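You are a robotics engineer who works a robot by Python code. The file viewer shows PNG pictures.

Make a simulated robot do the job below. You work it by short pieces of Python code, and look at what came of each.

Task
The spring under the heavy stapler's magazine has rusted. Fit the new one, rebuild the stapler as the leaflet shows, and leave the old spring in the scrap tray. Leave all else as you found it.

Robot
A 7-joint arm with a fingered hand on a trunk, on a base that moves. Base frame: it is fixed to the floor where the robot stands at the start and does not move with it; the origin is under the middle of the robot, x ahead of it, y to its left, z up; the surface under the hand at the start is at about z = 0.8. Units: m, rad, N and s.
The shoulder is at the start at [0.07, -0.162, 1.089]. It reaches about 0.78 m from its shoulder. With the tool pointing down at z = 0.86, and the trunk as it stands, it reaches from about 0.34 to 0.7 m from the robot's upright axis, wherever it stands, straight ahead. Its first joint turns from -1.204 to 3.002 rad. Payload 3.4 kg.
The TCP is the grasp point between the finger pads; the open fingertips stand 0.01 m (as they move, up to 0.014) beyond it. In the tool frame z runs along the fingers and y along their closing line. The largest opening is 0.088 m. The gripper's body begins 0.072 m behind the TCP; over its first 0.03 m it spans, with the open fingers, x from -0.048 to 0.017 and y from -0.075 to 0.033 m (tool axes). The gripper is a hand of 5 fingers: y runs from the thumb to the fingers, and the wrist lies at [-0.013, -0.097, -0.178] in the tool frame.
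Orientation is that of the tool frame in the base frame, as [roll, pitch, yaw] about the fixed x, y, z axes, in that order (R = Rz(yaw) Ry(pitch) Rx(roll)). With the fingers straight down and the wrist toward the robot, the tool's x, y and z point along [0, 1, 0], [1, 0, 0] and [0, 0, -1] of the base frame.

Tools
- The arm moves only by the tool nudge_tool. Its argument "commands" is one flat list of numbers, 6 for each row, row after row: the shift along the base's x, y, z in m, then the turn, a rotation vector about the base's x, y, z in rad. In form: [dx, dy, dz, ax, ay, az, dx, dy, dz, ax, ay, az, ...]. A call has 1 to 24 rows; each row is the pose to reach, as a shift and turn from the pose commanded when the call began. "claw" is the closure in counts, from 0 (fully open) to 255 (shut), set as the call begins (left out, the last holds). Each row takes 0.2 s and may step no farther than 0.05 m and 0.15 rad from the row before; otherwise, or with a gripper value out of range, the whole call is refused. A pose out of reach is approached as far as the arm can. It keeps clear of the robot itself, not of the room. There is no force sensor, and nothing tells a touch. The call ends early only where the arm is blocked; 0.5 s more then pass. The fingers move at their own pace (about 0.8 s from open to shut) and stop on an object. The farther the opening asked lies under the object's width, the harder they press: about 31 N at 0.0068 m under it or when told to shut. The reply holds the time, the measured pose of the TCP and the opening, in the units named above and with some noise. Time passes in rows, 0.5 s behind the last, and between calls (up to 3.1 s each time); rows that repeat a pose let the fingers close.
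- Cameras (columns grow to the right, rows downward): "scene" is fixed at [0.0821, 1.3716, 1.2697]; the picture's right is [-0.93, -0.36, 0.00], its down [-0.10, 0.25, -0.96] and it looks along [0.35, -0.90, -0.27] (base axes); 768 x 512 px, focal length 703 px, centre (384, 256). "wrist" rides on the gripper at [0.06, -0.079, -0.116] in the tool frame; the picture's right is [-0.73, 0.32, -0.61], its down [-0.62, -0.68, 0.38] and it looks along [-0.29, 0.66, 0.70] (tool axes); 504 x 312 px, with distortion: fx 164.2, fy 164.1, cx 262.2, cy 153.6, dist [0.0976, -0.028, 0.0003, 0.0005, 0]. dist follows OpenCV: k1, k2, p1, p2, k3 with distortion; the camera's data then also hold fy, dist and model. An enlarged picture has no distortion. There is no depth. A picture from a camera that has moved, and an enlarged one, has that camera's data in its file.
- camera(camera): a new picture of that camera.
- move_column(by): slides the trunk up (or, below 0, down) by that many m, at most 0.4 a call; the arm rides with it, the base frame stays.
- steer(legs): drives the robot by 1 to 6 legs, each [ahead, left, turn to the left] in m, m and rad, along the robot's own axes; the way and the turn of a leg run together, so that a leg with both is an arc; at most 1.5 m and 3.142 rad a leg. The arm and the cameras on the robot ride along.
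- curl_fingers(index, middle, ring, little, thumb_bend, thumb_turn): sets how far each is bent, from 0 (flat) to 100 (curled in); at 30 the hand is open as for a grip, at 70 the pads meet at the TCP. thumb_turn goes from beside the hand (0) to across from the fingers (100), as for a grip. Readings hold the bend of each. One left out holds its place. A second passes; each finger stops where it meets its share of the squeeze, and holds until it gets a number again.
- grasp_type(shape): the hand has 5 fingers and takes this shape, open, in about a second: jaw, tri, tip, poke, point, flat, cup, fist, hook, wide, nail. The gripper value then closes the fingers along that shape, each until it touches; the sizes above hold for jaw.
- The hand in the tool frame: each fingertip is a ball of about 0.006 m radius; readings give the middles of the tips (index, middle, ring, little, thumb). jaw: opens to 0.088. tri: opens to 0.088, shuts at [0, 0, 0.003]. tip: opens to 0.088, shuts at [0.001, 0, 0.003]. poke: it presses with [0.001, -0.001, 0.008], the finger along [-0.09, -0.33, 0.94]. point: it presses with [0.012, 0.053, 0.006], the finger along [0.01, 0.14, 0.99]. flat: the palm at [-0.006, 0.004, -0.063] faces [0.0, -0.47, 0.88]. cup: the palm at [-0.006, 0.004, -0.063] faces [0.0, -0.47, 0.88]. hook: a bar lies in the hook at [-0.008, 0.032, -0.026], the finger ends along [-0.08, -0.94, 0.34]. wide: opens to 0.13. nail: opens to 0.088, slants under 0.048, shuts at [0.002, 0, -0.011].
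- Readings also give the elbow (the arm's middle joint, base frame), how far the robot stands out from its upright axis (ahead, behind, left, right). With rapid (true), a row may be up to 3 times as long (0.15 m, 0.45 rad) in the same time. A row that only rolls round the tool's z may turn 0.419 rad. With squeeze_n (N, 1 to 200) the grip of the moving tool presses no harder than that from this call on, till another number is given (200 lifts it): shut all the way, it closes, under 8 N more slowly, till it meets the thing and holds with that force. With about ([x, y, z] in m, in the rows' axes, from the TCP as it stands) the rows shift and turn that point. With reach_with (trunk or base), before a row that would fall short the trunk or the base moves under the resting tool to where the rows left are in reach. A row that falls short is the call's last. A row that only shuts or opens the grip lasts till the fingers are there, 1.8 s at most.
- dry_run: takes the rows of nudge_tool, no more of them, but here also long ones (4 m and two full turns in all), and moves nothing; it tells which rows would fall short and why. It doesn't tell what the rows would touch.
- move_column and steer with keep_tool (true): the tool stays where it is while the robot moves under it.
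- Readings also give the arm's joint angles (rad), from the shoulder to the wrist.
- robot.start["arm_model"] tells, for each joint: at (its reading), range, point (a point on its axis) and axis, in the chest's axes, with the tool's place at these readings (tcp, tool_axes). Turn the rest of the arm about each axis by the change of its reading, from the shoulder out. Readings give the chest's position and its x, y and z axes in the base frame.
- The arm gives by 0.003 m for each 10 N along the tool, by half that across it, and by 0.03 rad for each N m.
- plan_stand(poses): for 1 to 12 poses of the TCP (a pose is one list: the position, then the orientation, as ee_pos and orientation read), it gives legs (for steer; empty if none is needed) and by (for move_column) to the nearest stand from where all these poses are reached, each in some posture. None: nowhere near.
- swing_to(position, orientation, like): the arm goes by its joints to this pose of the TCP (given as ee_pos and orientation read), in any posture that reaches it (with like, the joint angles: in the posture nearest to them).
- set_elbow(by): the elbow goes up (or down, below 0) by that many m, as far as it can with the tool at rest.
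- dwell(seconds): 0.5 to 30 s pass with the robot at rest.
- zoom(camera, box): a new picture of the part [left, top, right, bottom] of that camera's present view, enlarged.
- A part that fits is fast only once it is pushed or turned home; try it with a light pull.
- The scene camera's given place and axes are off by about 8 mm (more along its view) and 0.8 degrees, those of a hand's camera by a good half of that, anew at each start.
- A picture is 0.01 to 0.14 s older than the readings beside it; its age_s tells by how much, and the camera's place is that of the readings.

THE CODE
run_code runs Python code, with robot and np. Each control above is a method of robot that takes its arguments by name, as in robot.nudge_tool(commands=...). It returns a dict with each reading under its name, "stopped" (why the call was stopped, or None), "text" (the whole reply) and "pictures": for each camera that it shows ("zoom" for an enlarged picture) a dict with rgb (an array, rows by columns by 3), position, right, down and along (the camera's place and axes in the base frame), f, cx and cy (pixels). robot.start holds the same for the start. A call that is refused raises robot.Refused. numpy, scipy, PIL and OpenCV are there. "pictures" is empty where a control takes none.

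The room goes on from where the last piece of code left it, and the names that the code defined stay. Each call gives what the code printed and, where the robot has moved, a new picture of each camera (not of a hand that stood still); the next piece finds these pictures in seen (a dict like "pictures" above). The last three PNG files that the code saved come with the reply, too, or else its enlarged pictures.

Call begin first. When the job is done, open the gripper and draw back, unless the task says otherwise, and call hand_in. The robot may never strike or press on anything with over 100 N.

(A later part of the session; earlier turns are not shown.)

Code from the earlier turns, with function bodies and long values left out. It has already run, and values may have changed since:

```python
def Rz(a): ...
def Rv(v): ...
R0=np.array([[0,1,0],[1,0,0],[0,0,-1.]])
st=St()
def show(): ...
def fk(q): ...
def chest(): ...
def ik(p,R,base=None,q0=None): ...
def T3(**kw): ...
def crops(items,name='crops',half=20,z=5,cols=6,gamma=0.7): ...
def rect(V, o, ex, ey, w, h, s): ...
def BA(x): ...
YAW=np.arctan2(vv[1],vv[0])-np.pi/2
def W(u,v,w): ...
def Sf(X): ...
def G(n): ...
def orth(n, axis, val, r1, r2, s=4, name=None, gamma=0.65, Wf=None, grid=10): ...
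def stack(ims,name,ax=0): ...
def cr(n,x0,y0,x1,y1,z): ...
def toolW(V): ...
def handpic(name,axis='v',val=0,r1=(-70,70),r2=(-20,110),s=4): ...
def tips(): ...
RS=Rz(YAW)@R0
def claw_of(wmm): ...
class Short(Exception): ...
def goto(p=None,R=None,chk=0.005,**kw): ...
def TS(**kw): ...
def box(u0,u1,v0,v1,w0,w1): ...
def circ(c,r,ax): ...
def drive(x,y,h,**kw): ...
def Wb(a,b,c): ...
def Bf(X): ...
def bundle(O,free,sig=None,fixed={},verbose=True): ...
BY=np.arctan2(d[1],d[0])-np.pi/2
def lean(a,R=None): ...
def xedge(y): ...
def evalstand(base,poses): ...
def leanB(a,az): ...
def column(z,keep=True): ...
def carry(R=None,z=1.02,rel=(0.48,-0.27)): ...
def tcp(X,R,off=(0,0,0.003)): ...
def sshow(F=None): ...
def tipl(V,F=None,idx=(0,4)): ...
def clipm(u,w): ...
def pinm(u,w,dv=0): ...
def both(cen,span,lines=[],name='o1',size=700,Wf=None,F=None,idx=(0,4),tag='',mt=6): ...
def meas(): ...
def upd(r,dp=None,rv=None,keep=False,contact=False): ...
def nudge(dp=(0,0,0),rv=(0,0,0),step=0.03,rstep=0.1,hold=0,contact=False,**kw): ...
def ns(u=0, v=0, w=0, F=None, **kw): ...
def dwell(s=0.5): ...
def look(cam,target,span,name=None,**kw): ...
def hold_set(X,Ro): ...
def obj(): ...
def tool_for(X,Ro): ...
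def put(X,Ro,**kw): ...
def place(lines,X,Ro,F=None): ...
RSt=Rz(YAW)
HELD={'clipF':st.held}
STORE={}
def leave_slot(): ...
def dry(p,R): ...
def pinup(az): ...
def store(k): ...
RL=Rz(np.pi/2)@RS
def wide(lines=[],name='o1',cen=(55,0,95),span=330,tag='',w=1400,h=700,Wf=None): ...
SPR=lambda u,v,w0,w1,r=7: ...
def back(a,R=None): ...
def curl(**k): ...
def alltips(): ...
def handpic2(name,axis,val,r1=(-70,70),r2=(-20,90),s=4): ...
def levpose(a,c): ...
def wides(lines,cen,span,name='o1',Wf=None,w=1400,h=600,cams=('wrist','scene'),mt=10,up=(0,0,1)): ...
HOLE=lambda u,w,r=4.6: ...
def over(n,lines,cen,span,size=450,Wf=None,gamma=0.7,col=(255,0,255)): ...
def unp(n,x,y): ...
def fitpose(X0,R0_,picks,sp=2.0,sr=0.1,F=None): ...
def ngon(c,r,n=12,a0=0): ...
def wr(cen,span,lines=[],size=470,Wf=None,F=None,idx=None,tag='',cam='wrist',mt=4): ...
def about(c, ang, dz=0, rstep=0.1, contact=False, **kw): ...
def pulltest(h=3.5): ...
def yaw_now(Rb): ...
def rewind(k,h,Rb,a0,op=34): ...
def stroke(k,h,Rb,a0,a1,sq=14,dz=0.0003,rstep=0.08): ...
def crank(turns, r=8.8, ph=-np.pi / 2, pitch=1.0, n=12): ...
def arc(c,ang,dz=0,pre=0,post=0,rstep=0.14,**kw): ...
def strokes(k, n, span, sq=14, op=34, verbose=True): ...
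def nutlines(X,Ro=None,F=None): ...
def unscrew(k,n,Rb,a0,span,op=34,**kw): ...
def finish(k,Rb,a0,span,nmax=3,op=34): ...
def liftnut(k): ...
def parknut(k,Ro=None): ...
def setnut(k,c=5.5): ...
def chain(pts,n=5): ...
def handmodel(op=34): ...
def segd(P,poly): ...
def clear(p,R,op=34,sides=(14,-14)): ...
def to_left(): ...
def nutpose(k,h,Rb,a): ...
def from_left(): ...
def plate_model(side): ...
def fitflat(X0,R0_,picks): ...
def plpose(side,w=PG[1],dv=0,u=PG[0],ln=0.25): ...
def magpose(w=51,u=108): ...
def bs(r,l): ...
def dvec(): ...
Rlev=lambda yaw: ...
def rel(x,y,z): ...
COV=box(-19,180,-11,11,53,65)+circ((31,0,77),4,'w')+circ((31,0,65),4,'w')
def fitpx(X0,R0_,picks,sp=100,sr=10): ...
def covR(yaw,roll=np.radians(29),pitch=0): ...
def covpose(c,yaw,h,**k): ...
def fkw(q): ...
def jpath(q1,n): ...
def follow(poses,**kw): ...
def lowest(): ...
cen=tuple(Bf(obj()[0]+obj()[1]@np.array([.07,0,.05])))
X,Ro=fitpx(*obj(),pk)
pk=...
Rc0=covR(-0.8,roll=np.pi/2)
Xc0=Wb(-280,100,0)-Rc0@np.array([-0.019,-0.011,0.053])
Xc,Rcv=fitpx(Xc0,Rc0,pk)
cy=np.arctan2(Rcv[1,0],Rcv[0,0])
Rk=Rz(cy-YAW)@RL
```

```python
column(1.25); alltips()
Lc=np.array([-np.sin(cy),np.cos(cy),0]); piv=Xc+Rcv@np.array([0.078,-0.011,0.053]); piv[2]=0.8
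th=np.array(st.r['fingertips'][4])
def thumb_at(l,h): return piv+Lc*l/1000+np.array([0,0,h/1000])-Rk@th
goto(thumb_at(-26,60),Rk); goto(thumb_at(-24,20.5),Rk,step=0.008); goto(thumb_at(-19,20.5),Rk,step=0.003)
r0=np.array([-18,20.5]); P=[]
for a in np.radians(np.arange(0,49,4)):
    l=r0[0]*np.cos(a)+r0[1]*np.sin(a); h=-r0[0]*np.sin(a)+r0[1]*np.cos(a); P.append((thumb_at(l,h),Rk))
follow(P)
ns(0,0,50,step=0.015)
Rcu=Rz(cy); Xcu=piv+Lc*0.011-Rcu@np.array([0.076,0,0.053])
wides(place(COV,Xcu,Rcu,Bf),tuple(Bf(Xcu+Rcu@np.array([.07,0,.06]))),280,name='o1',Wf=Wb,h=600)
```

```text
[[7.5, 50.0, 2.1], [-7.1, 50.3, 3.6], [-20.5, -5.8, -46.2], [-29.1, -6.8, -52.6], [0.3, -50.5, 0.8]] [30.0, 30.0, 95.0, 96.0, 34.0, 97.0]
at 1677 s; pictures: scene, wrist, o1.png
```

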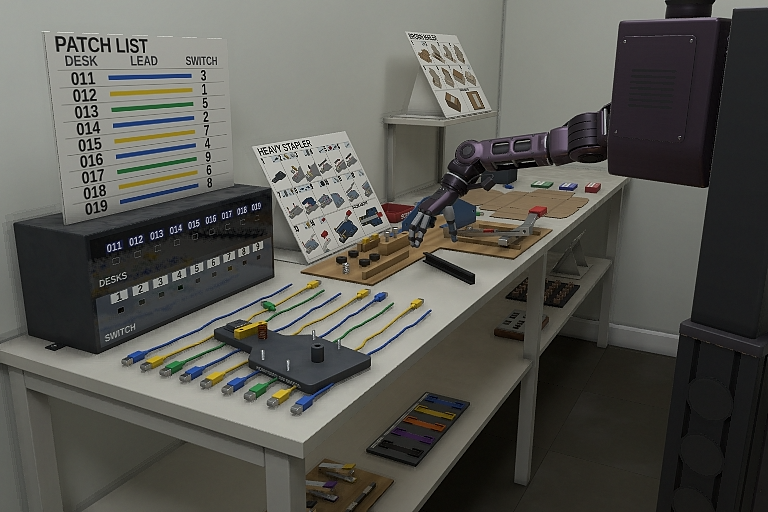

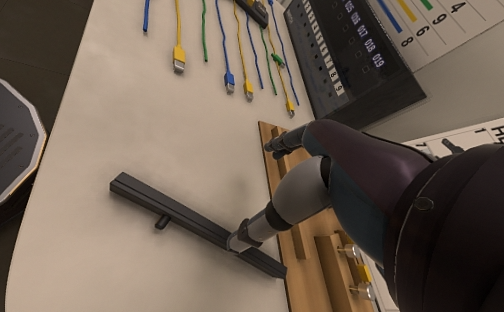

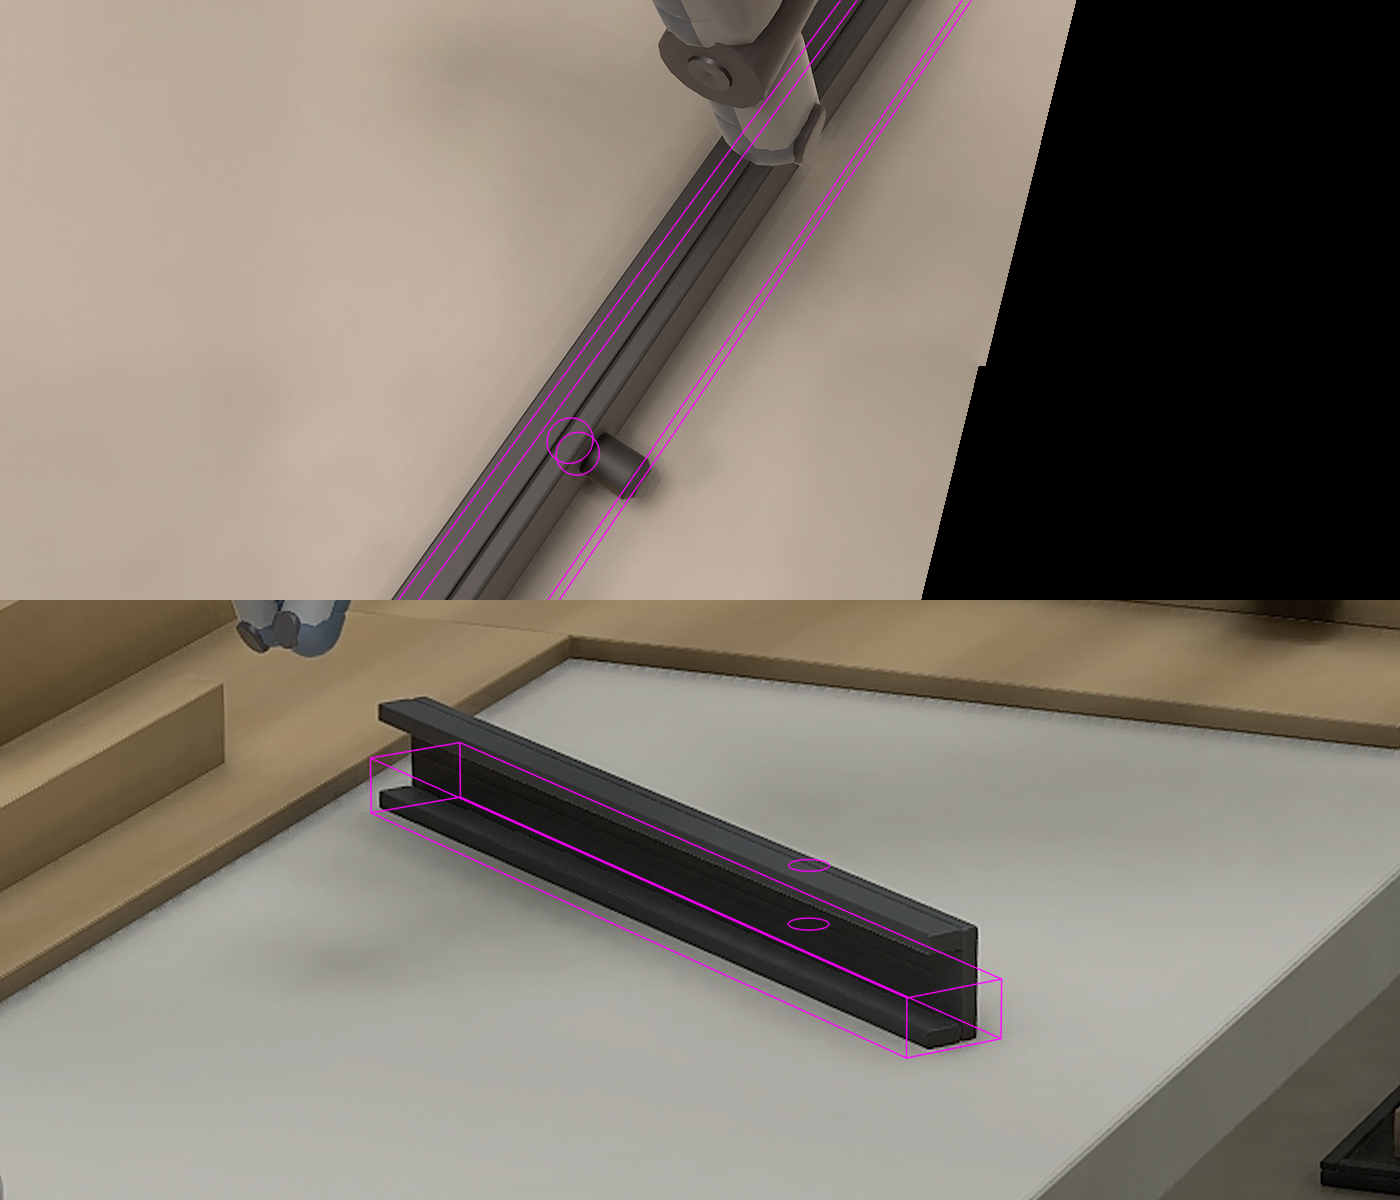

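```python
pk=[((-19,11,53),'sceneW',(930,338)),((-19,11,65),'sceneW',(978,329)),((-19,-11,65),'sceneW',(976,438)),((-19,-11,53),'sceneW',(930,448)),((180,11,53),'sceneW',(379,105)),((180,-11,53),'sceneW',(380,208)),((34,0,74),'wristW',(638,483))]
Xc,Rcv=fitflat(Xc+Lc*0.018,Rcv,pk); cy=np.arctan2(Rcv[1,0],Rcv[0,0]); Lc=np.array([-np.sin(cy),np.cos(cy),0])
print([Bf(Xc+Rcv@np.array(m)/1000).round(0) for m in [(-19,-11,53),(180,-11,53)]])
piv=Xc+Rcv@np.array([0.095,-0.011,0.053]); piv[2]=0.8
fm=np.mean(st.r['fingertips'][:2],0)
def fing_at(l,h): return piv+Lc*l/1000+np.array([0,0,h/1000])-Rk@fm
goto(fing_at(24,60),Rk); goto(fing_at(24,9),Rk,step=0.008); goto(fing_at(-14,9),Rk,step=0.003); goto(fing_at(12,9),Rk,step=0.006); ns(0,0,55,step=0.015)
wides(place(COV,Xc-Lc*0.016,Rcv,Bf),tuple(Bf(Xc+Rcv@np.array([.07,0,.07]))),280,name='o1',Wf=Wb,h=700)
```

```text
flat shift [0.1 0.2 0. ] deg 0.64 res [-0.7  0.2 -0.  -0.3  0.5 -0.1 -0.4  0.2 -0.1  1.3  0.3  0.7  0.7  0.2  0. ]
[array([-265.,  109.,    1.]), array([-99.,  -1.,   0.])]
SHORT [-0.5832 -0.086  14.557 ] 0.004433527904434607
time_s: 1679.6
ee_pos: [0.4659, -0.1408, 0.827]
orientation: [-3.137, 0.001, 2.401]
grip_width: 0.0833
shape: tri
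bend: [30.0, 30.0, 95.0, 96.0, 34.0, 97.0]
fingertips: [[0.0075, 0.05, 0.0021], [-0.0071, 0.0503, 0.0036], [-0.0205, -0.0058, -0.0462], [-0.0291, -0.0068, -0.0526], [0.0003, -0.0505, 0.0008]]
joint angles: [1.08, 0.18, -1.08, 0.223, 1.782, -1.112, -1.613]
elbow: [0.208, -0.0885, 1.1158]
out of reach, approached as far as the arm can: row 6 (row 6: the arm is stretched; short by 0.008 m and 0.0 rad)
joints allow a turn about the tool's z of: [0.0, 0.0]
trunk travel left (down, up): [-0.737, 0.203]
robot x, y, heading: [-0.0007, 0.2518, -0.502]
stands out: [0.653, 0.261, 0.261, 0.277]
chest position: [-0.0008, 0.249, 1.2492]
chest axes: [[0.8762, -0.482, -0.0013], [0.482, 0.8762, 0.0009], [0.0008, -0.0014, 1.0]]
Traceback (most recent call last):
  File "code181", line 7, in <module>
    goto(fing_at(24,60),Rk); goto(fing_at(24,9),Rk,step=0.008); goto(fing_at(-14,9),Rk,step=0.003); goto(fing_at(12,9),Rk,step=0.006); ns(0,0,55,step=0.015)
                             ~~~~^^^^^^^^^^^^^^^^^^^^^^^^^^^^^
  File "code29", line 9, in goto
    print('SHORT',(st.p-p)*1000,er); print(r['text']); raise Short()
                                                       ^^^^^^^^^^^^^
Short
at 1680 s; pictures: scene, wrist
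```

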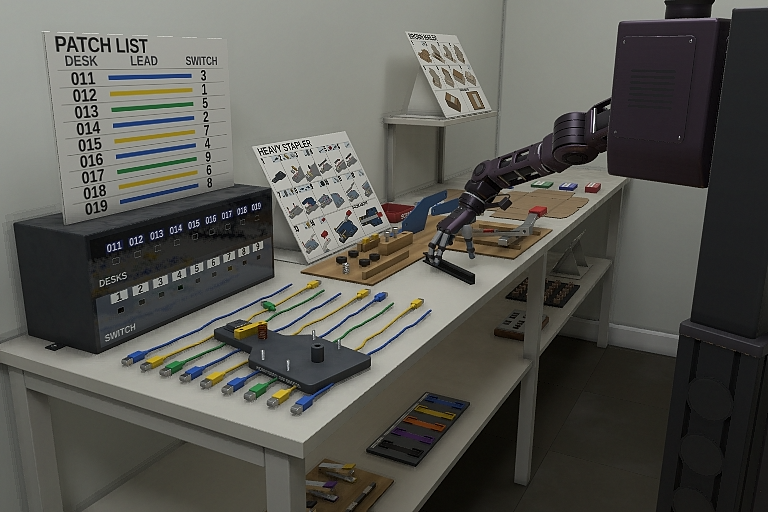

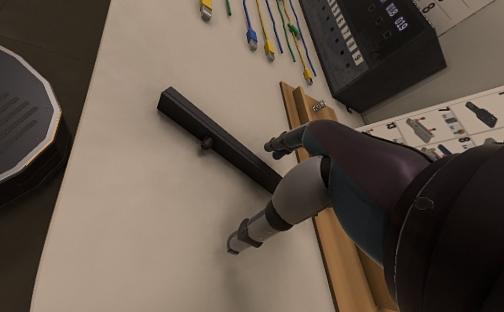

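```python
ns(0,0,45,step=0.015); drive(0.03,0.16,-0.55)
print(evalstand(None,[(fing_at(l,9),Rk) for l in (24,-14)]))
goto(fing_at(24,60),Rk); goto(fing_at(24,9),Rk,step=0.008); goto(fing_at(-14,9),Rk,step=0.003); goto(fing_at(12,9),Rk,step=0.006); ns(0,0,55,step=0.015)
wides(place(COV,Xc-Lc*0.016,Rcv,Bf),tuple(Bf(Xc+Rcv@np.array([.07,0,.07]))),280,name='o1',Wf=Wb,h=700); show()
```

```text
[0.59, 0.58]
t 1691.3 p [ 0.457  -0.1499  0.8672] rpy [-3.14, 0.003, 2.402] w 0.0833 q [ 0.949  0.483 -1.201  1.258  1.508 -0.976 -0.852] base [0.0287, 0.1553, -0.55] chest z 1.2489
at 1691 s; pictures: scene, wrist, o1.png
```

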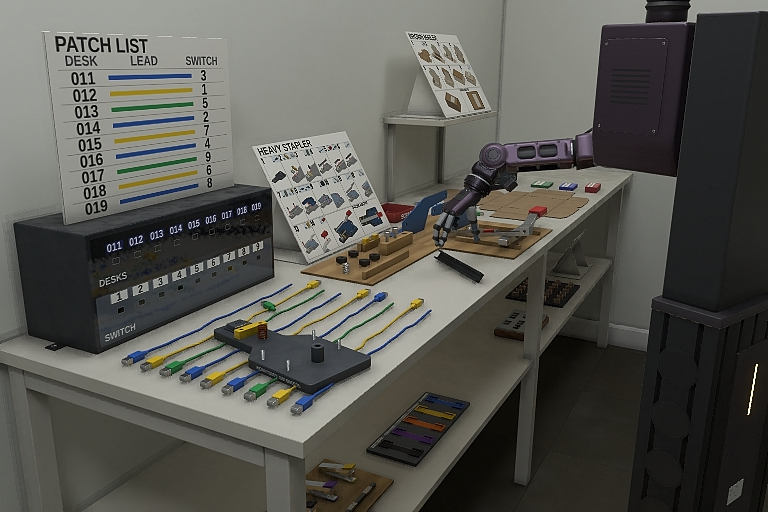

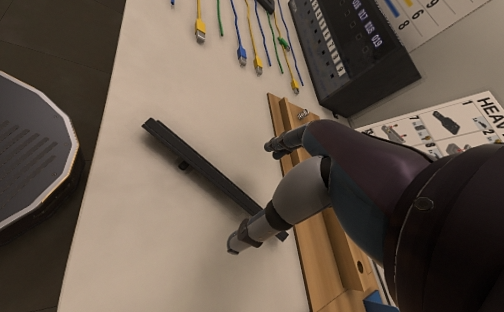

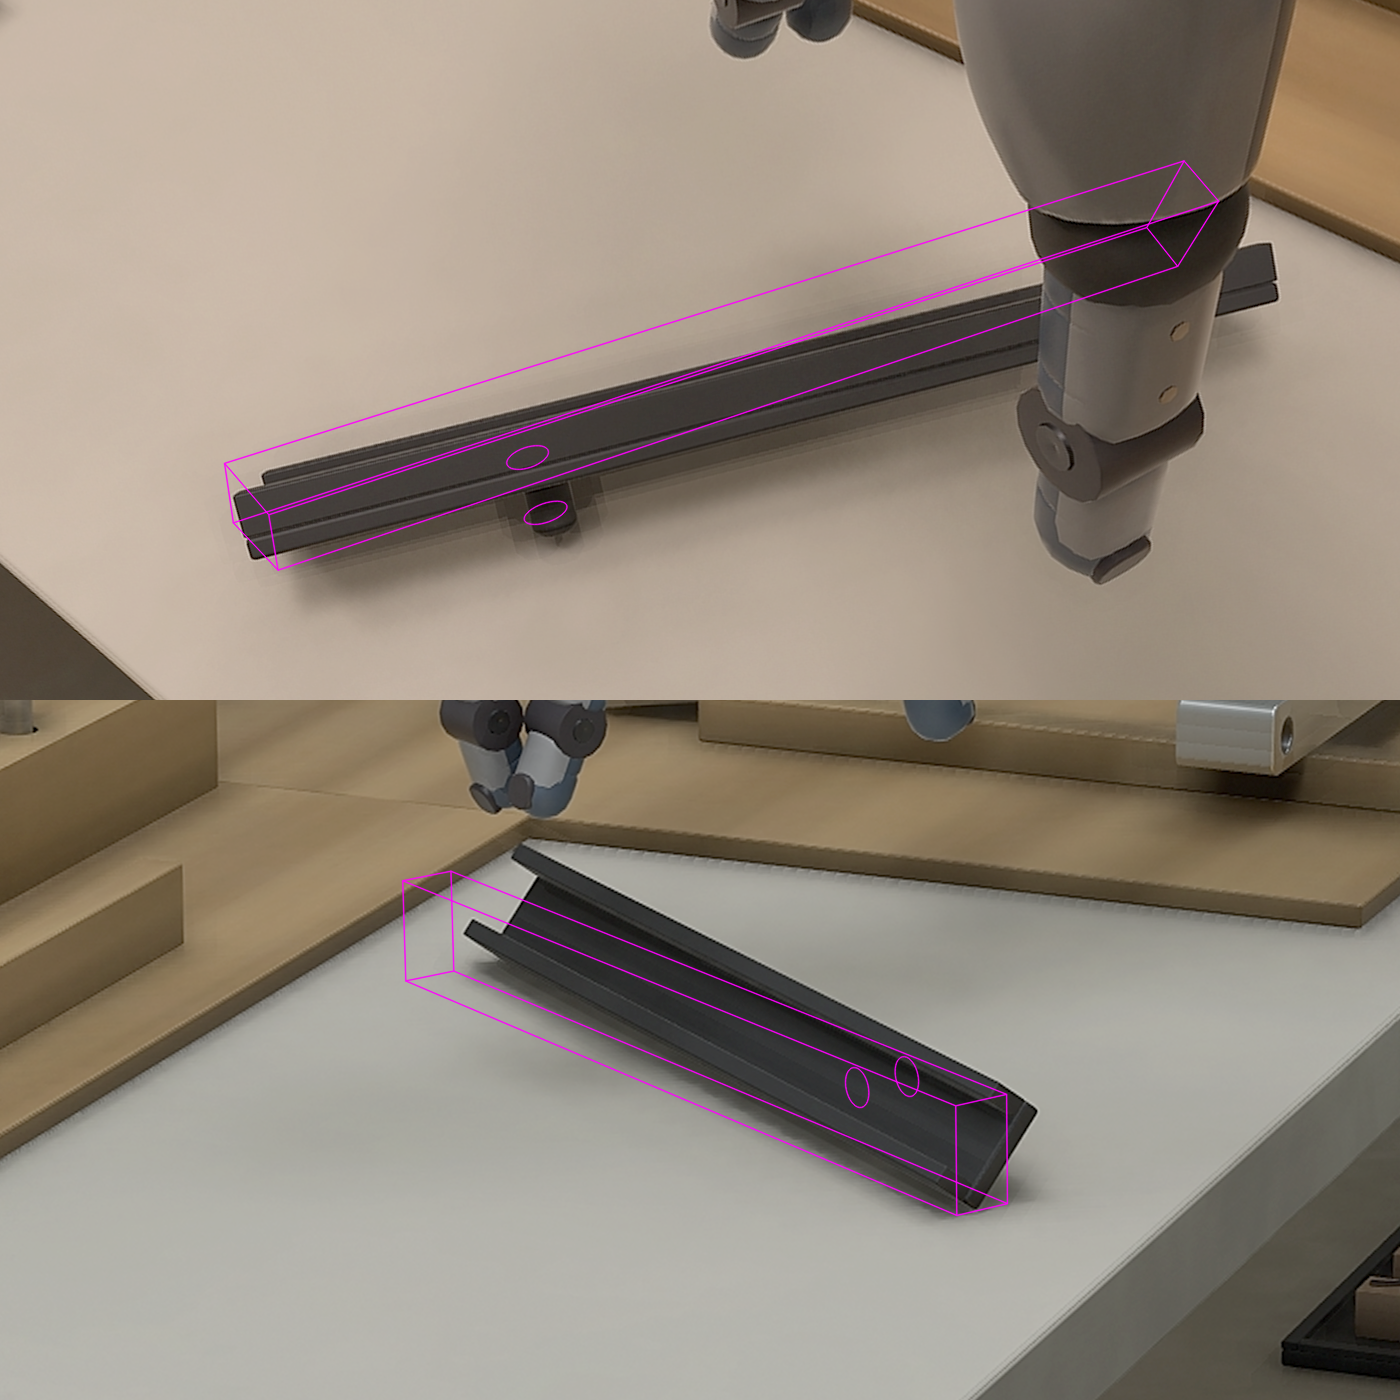

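```python
COV=box(-17,180,-11,11,53,65)+circ((33,0,74),4,'w')+circ((33,0,65),4,'w')
pk=[((-17,11,65),'sceneW',(1038,410)),((-17,-11,65),'sceneW',(976,508)),((180,11,53),'sceneW',(519,143)),((180,-11,53),'sceneW',(464,233)),((-17,11,53),'wristW',(234,494)),((-17,11,65),'wristW',(251,559)),((180,11,53),'wristW',(1271,243)),((180,11,65),'wristW',(1279,300))]
Rc0=covR(cy-0.08,roll=np.radians(125)); Xc0=Wb(-275,95,0)-Rc0@np.array([-0.017,-0.011,0.065])
Xc,Rcv=fitpx(Xc0,Rc0,pk); cy=np.arctan2(Rcv[1,0],Rcv[0,0]); Lc=np.array([-np.sin(cy),np.cos(cy),0]); ph=np.arctan2(Rcv[2,1],Rcv[2,2])-np.pi/2
print(cy,np.degrees(ph),[Bf(Xc+Rcv@np.array(m)/1000).round(1) for m in [(-17,-11,65),(180,-11,65),(78,11,53)]])
piv=Xc+Rcv@np.array([0.075,-0.011,0.065]); piv[2]=0.8; Rk=Rz(cy-YAW)@RL
def edge(f): return np.array([12*np.cos(f)-22*np.sin(f),12*np.sin(f)+22*np.cos(f)])
e=edge(ph); print(e)
goto(thumb_at(e[0]-1,60),Rk); goto(thumb_at(e[0]-1,e[1]+8),Rk,step=0.006)
both(tuple(Bf(piv+[0,0,0.02])),80,place(COV,Xc,Rcv,Bf),Wf=Wb,F=Bf,idx=(4,))
```

```text
res [-0.8 -0.2 -0.2  0.  -0.6 -0.3 -0.1 -0.2 -0.1 -0.1 -0.1  0.5 -0.5 -0.1  0.4  0.5]
-0.8236418072142999 33.48371134625284 [array([-275. ,   90.4,    1.2]), array([-122.5,  -34.4,    2.2]), array([-202.9,   28.6,   26.7])]
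[-2.1289 24.9693]
at 1694 s; pictures: scene, wrist, o1.png
```

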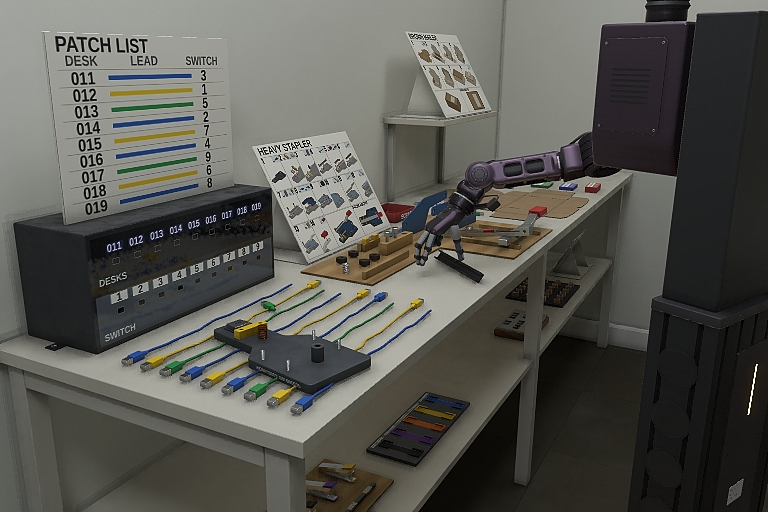

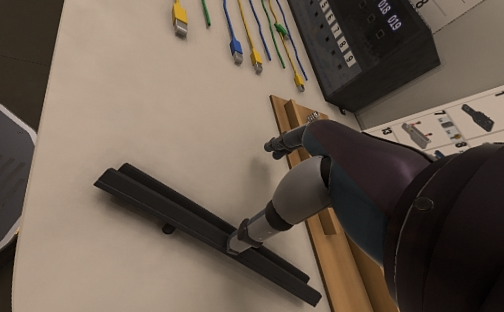

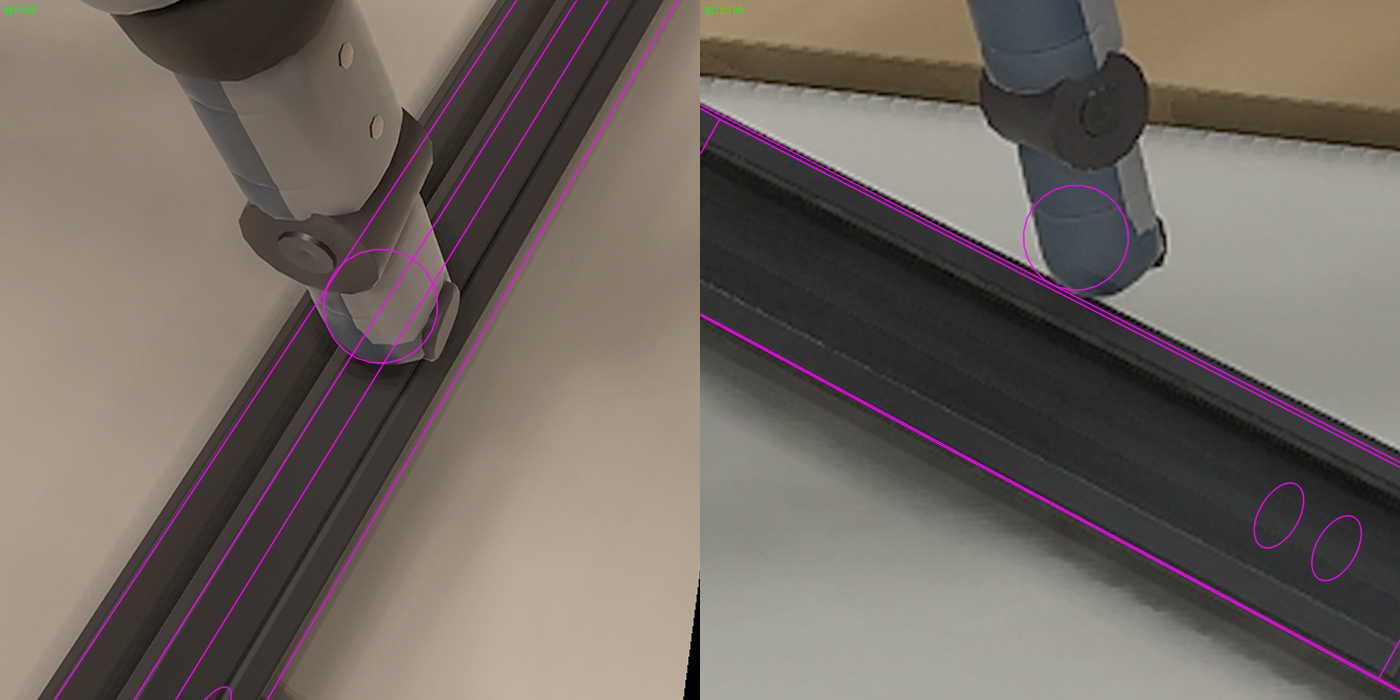

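```python
pr=1.6
goto(thumb_at(e[0]-0.3,e[1]+6-pr),Rk,step=0.002,contact=True); print(st.dev*1000)
P=[(thumb_at(edge(f)[0]-0.3,edge(f)[1]+6-pr),Rk) for f in np.linspace(ph,0,9)[1:]]
P+=[(thumb_at(12+28*np.sin(t)-(0.3+6*t)*np.cos(t),28*np.cos(t)+(0.3+6*t)*np.sin(t)-pr),Rk) for t in np.radians(np.linspace(0,55,12)[1:])]
follow(P); print(st.dev*1000)
ns(0,0,50,step=0.012)
Rcu=Rz(cy); Xcu=piv+Lc*0.023-Rcu@np.array([0.075,0,0.053])
wides(place(COV,Xcu,Rcu,Bf),tuple(Bf(Xcu+Rcu@np.array([.07,0,.06]))),280,name='o1',Wf=Wb,h=650)
```

```text
[-0.2356  0.7778  0.8598]
[-0.6487  1.4627 -0.2412]
at 1701 s; pictures: scene, wrist, o1.png
```

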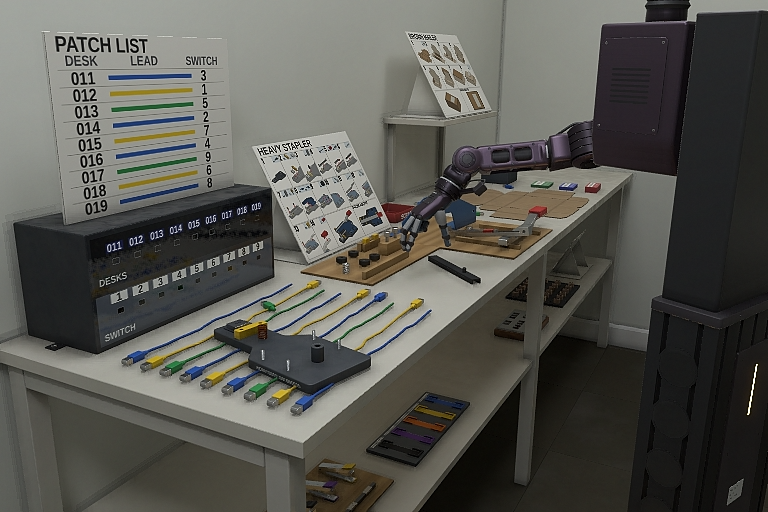

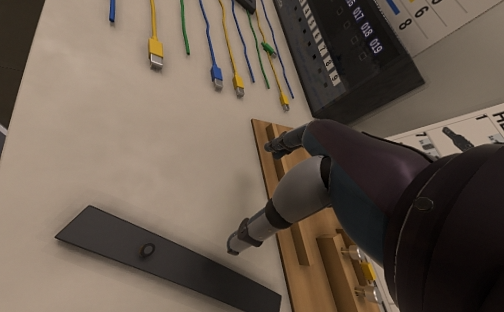

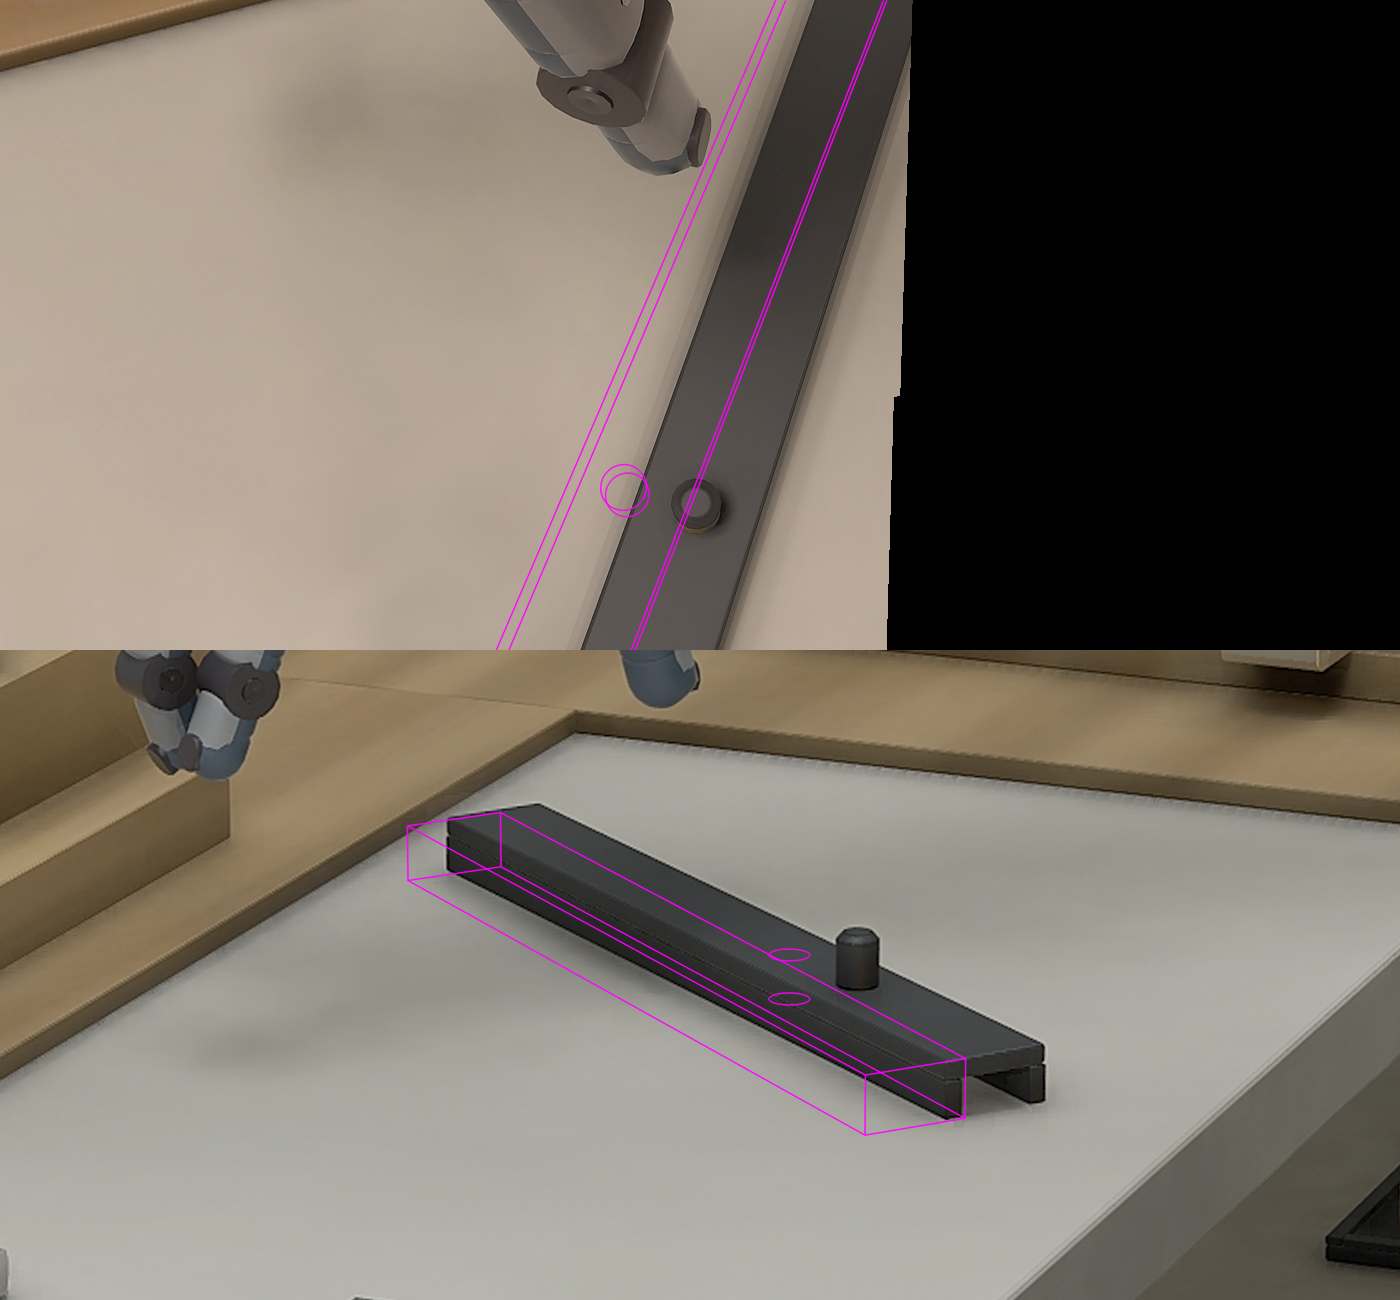

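```python
COV=box(-17,180,-11,11,53,65)+circ((33,0,76),4.2,'w')+circ((33,0,65),4.2,'w')
pk=[((-17,11,65),'sceneW',(946,411)),((-17,-11,65),'sceneW',(1045,393)),((-17,11,53),'sceneW',(946,468)),((-17,-11,53),'sceneW',(1045,452)),((180,11,65),'sceneW',(447,168)),((180,11,53),'sceneW',(447,219)),((180,-11,65),'sceneW',(538,153)),((33,0,76),'wristW',(696,503))]
STORE['cover']=dict(rest=fitflat(Xcu-Lc*0.012,Rcu,pk))
ns(0,0,110,step=0.03)
RN=Rz(0.6)@RS
goto(rel(0.5,-0.2,1.0),Rz(st.r['robot x, y, heading'][2]+0.2)@RN); print(st.q)
column(1.29); drive(0.06,0.3,-0.2); drive(0.13,0.68,-0.2)
nudge(claw=claw_of(26),hold=1)
goto(tcp(W(119,0,120),RN),RN); goto(tcp(W(119,0,62),RN),RN,step=0.02); show()
def SPRL(X,Ro=None,F=None,h=23): return place(circ((0,0,0),7.25,'w')+circ((0,0,h),7.25,'w')+circ((0,0,h),5,'w'),X,RSt if Ro is None else Ro,F)
both((119,0,38),70,SPRL(W(119,0,20)),idx=(0,1,4),tag='_old')
im=wr((-6,0,43),50,circ((-6,0,43),9.5,'w')+circ((-6,0,43),4.5,'w'),size=600,mt=6,tag='_post'); im2=wr((-6,0,43),50,circ((-6,0,43),9.5,'w')+circ((-6,0,43),4.5,'w'),size=600,mt=6,tag='_post',cam='scene'); stack([im,im2],'o2',1)
```

```text
flat shift [-2.4 -4.5  0. ] deg 2.41 res [-0.3 -0.1 -0.7  0.  -0.4  0.4 -0.9  0.1 -0.2  0.3 -0.   1.  -0.2  0.4  2.2  1.7  0. ]
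[ 0.997  1.073 -1.086  1.951  1.072 -1.037  0.414]
t 1715.6 p [0.6357 0.4175 0.8657] rpy [3.139, 0.002, 1.817] w 0.0248 q [ 0.796  0.714 -1.203  1.426  0.812 -0.698  0.349] base [0.1306, 0.6805, -0.197] chest z 1.2914
at 1716 s; pictures: scene, wrist, o1.png, o2.png
```

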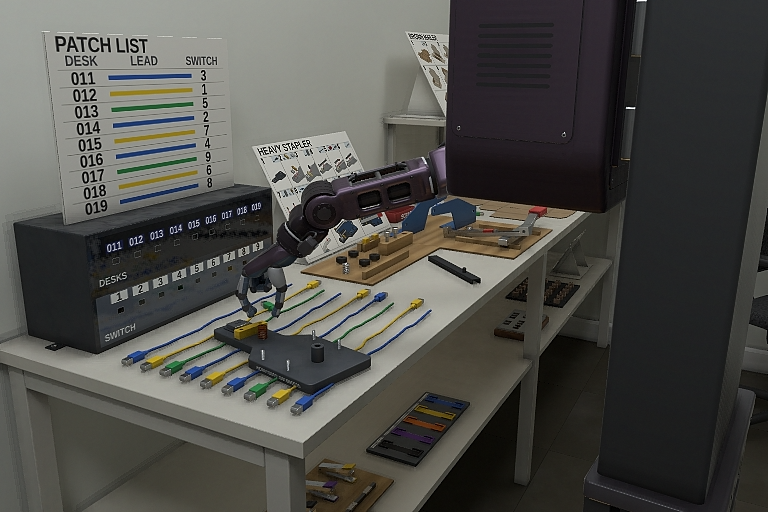

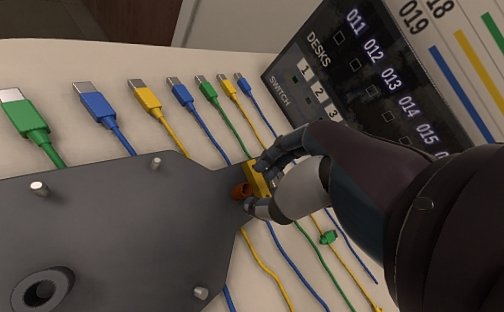

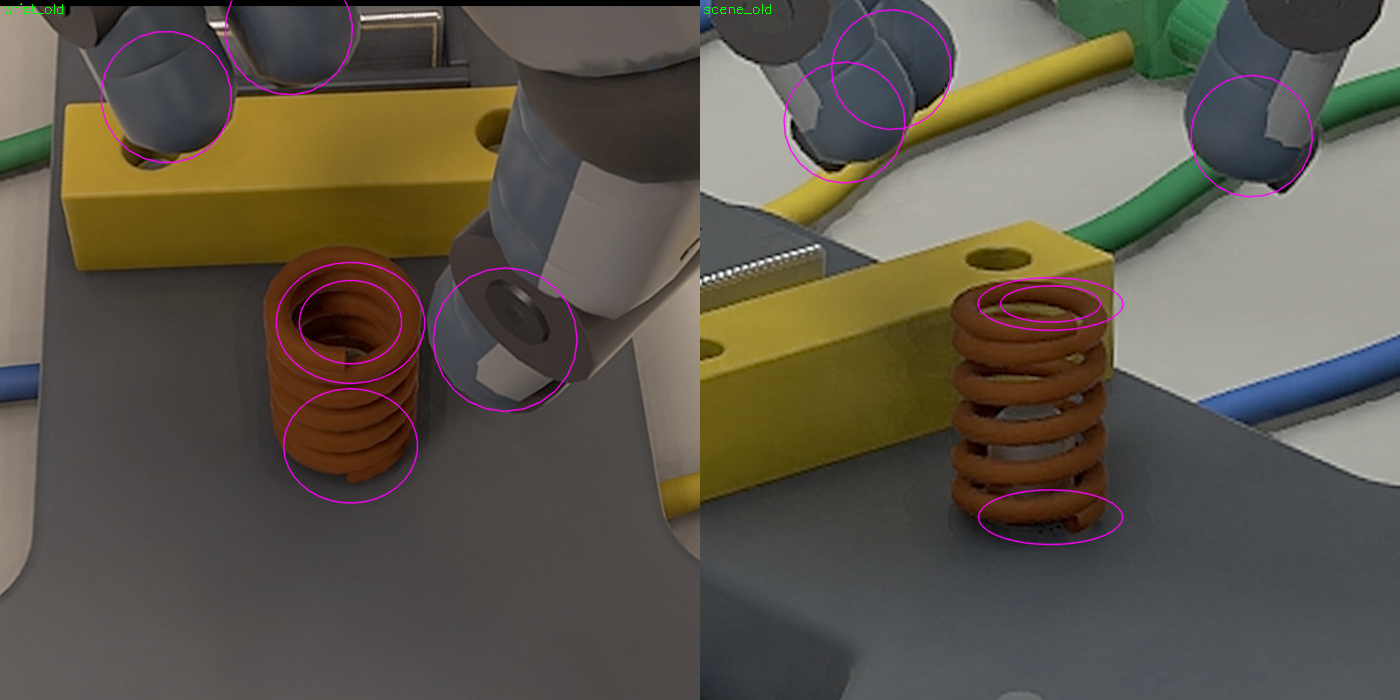

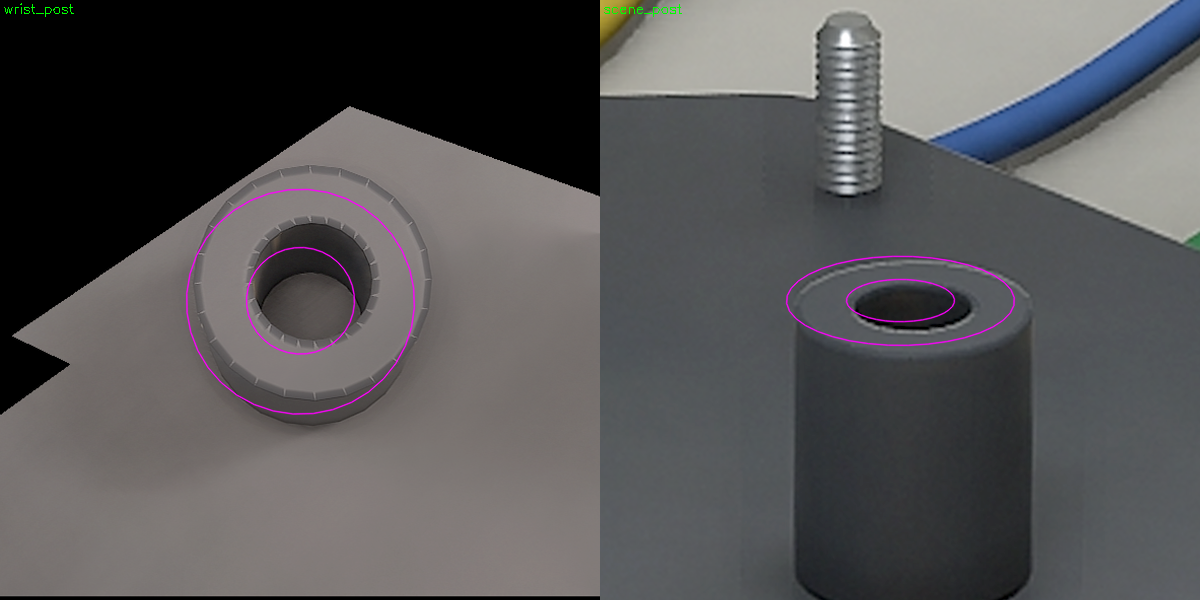

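```python
def loc(X0,pk,F=None):
    X,_=fitpose(X0,RSt,[((0,0,0),n,xy) for n,xy in pk],sp=10,sr=0.01); print((F or Sf)(X).round(2)); return X
Xs=loc(W(119,0,43),[('wrist_old',(343,312)),('scene_old',(328,302))])
Xpost=loc(W(-6,0,43),[('wrist_post',(313,282)),('scene_post',(313,306))])
su,sv,_=Sf(Xs)
def sprgrip(X,R): return tcp(X,R,(0,-0.001,0.0025)),R
goto(*sprgrip(W(su,sv,48),RN),step=0.006); goto(*sprgrip(W(su,sv,37.5),RN),step=0.003)
nudge(claw=255,squeeze_n=9,hold=5,contact=True); print(np.round(st.dev@RSt*1000,1),st.w); alltips()
hold_set(W(su,sv,20),RSt)
for i in range(4):
    ns(0,0,4,contact=True); print(np.round(st.dev@RSt*1000,1),st.w)
both((120,0,42),70,SPRL(*obj()),idx=(0,1,4),tag='_oldup')
```

```text
shift [ 1.87  0.84 -0.44] rot deg [0. 0. 0.] res mm [-0.25 -0.34  0.37  0.22]
[120.87   0.84  42.56]
shift [-1.84  0.55  0.15] rot deg [0. 0. 0.] res mm [-0.12 -0.16 -0.2   0.03]
[-7.84  0.55 43.15]
[ 0.5 -0.4 -1. ] 0.006
[[6.7, 8.9, 2.9], [-6.6, 11.0, 4.5], [-20.3, -6.3, -52.8], [-29.3, -5.3, -57.9], [-0.6, -11.6, 3.2]] [67.0, 65.0, 100.0, 100.0, 68.0, 100.0]
[ 1.1  0.5 -0.8] 0.0061
[ 1.   0.9 -0.4] 0.0064
[ 0.  -0.7 -0.2] 0.0064
[ 0.6 -0.4 -0.7] 0.0064
at 1723 s; pictures: scene, wrist, o1.png
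```

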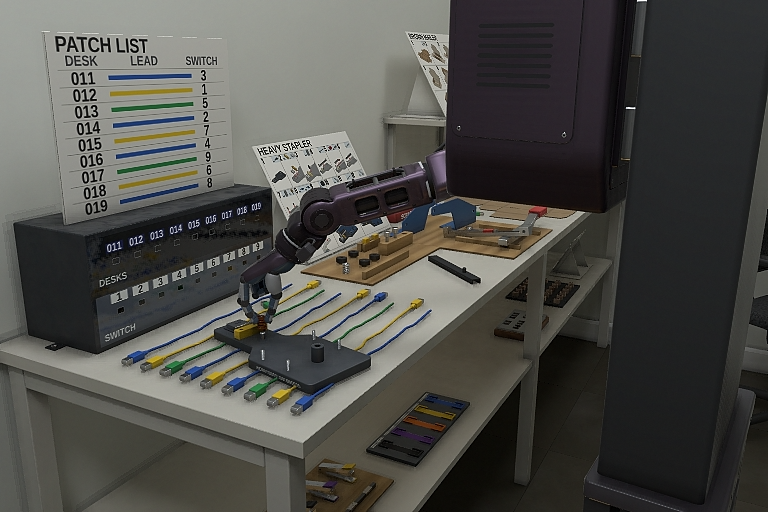

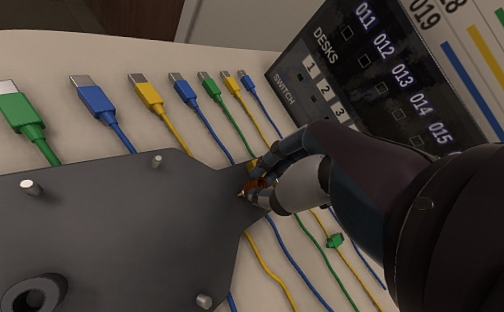

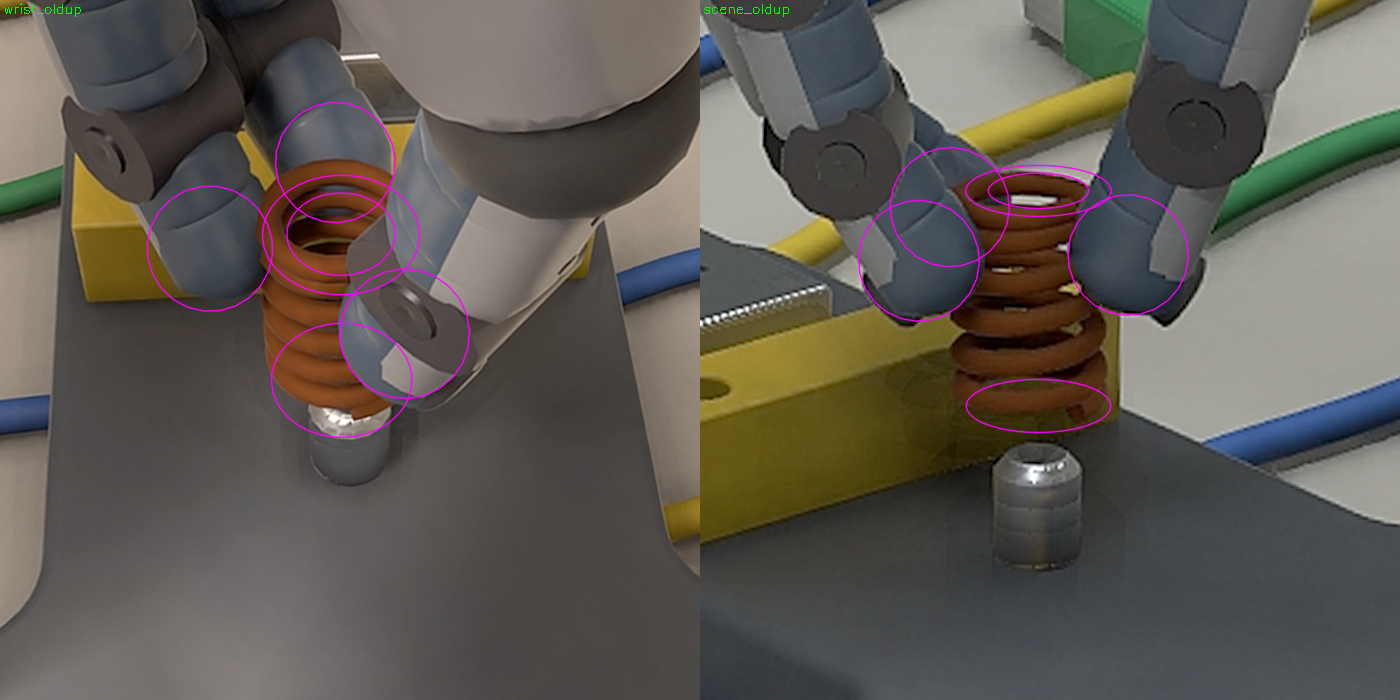

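```python
HELD['oldspr']=st.held
ns(0,0,12,step=0.006); ns(12,6,8,step=0.008)
PEG=lambda u,v: circ((u,v,20),4.5,'w')+circ((u,v,31),2.5,'w')+circ((u,v,29),4.5,'w')
both((120.5,0,27),45,PEG(120.5,0),idx=None,tag='_peg',size=600)
TRC=Wb(182,-385,0)
for S in [(0.012,-0.40,-0.135,1.20),(0.012,-0.40,-0.135,1.14),(0.005,-0.45,0.0,1.16)]:
    print(S,[evalstand(S,[(TRC+[0,0,h],Rz(BY+a)@R0) for h in (0.024,0.16)]) for a in (0,0.25)],[evalstand(S,[(TRC+[0,0,h],Rz(BY+0.1)@Rv(np.array([0,-b,0]))@R0) for h in (0.024,0.16)]) for b in (0.25,)])
```

```text
(0.012, -0.4, -0.135, 1.2) [[-6.36, -3.62], [-6.71, -3.99]] [[-4.03, -0.49]]
(0.012, -0.4, -0.135, 1.14) [[-4.81, -3.28], [-5.17, -3.65]] [[-2.1, -0.02]]
(0.005, -0.45, 0.0, 1.16) [[-3.9, -1.98], [-4.13, -2.21]] [[-1.22, 0.32]]
at 1725 s; pictures: scene, wrist, o1.png
```

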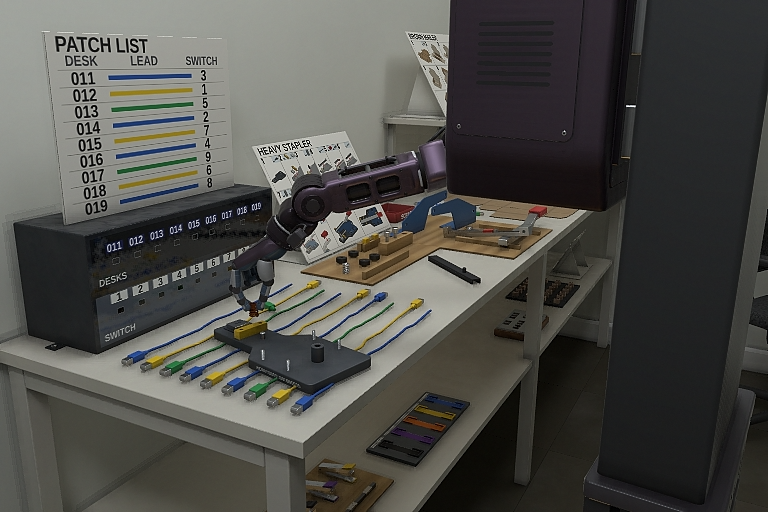

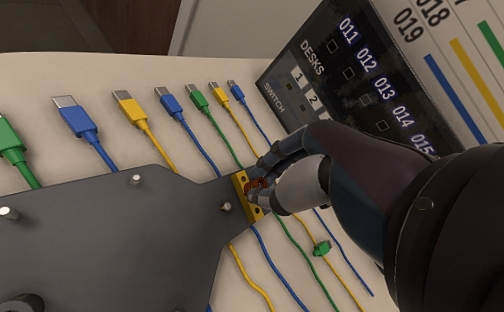

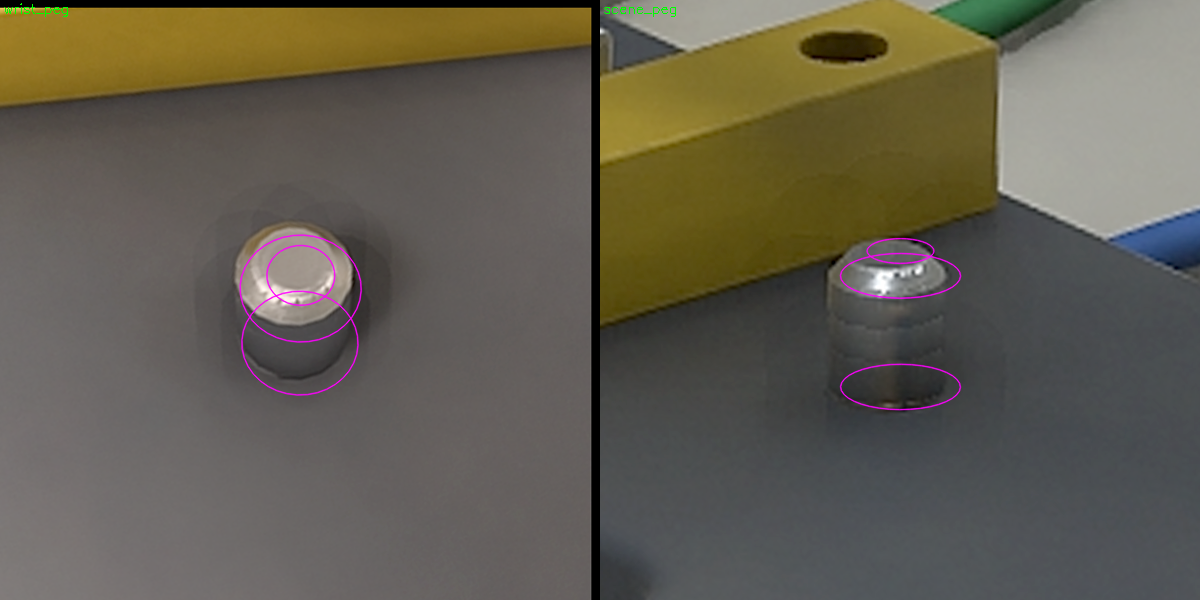

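```python
Xpeg=loc(W(120.5,0,31),[('wrist_peg',(294,260)),('scene_peg',(287,252))])
TRC=Wb(178,-385,0)
for h in (0.4,0.7,1.0):
  for y in (-0.40,-0.48):
    S=(xedge(y)-0.295,y,h,1.2)
    print(np.round(S,3),[[evalstand(S,[(TRC+[0,0,z],Rz(BY+a)@Rv(np.array([0,-b,0]))@R0) for z in (0.024,0.16)]) for a in (0,0.4)] for b in (0,0.2)])
```

```text
shift [ 1.44  0.21 -0.48] rot deg [0. 0. 0.] res mm [ 0.08  0.08 -0.1  -0.04]
[121.94   0.21  30.52]
[ 0.011 -0.4    0.4    1.2  ] [[[0.07, 0.51], [-0.87, 0.4]], [[0.45, 0.59], [0.22, 0.68]]]
[ 0.001 -0.48   0.4    1.2  ] [[[-0.1, 0.48], [-0.81, 0.41]], [[0.4, 0.51], [0.26, 0.7]]]
[ 0.011 -0.4    0.7    1.2  ] [[[0.42, 0.55], [0.17, 0.6]], [[0.65, 0.71], [0.44, 0.81]]]
[ 0.001 -0.48   0.7    1.2  ] [[[0.45, 0.47], [0.3, 0.6]], [[0.67, 0.54], [0.55, 0.85]]]
[ 0.011 -0.4    1.     1.2  ] [[[0.44, 0.75], [0.13, 0.58]], [[0.66, 0.68], [0.39, 0.65]]]
[ 0.001 -0.48   1.     1.2  ] [[[0.55, 0.66], [0.38, 0.72]], [[0.74, 0.78], [0.58, 0.76]]]
at 1725 s; pictures: none, as the robot has not moved
```

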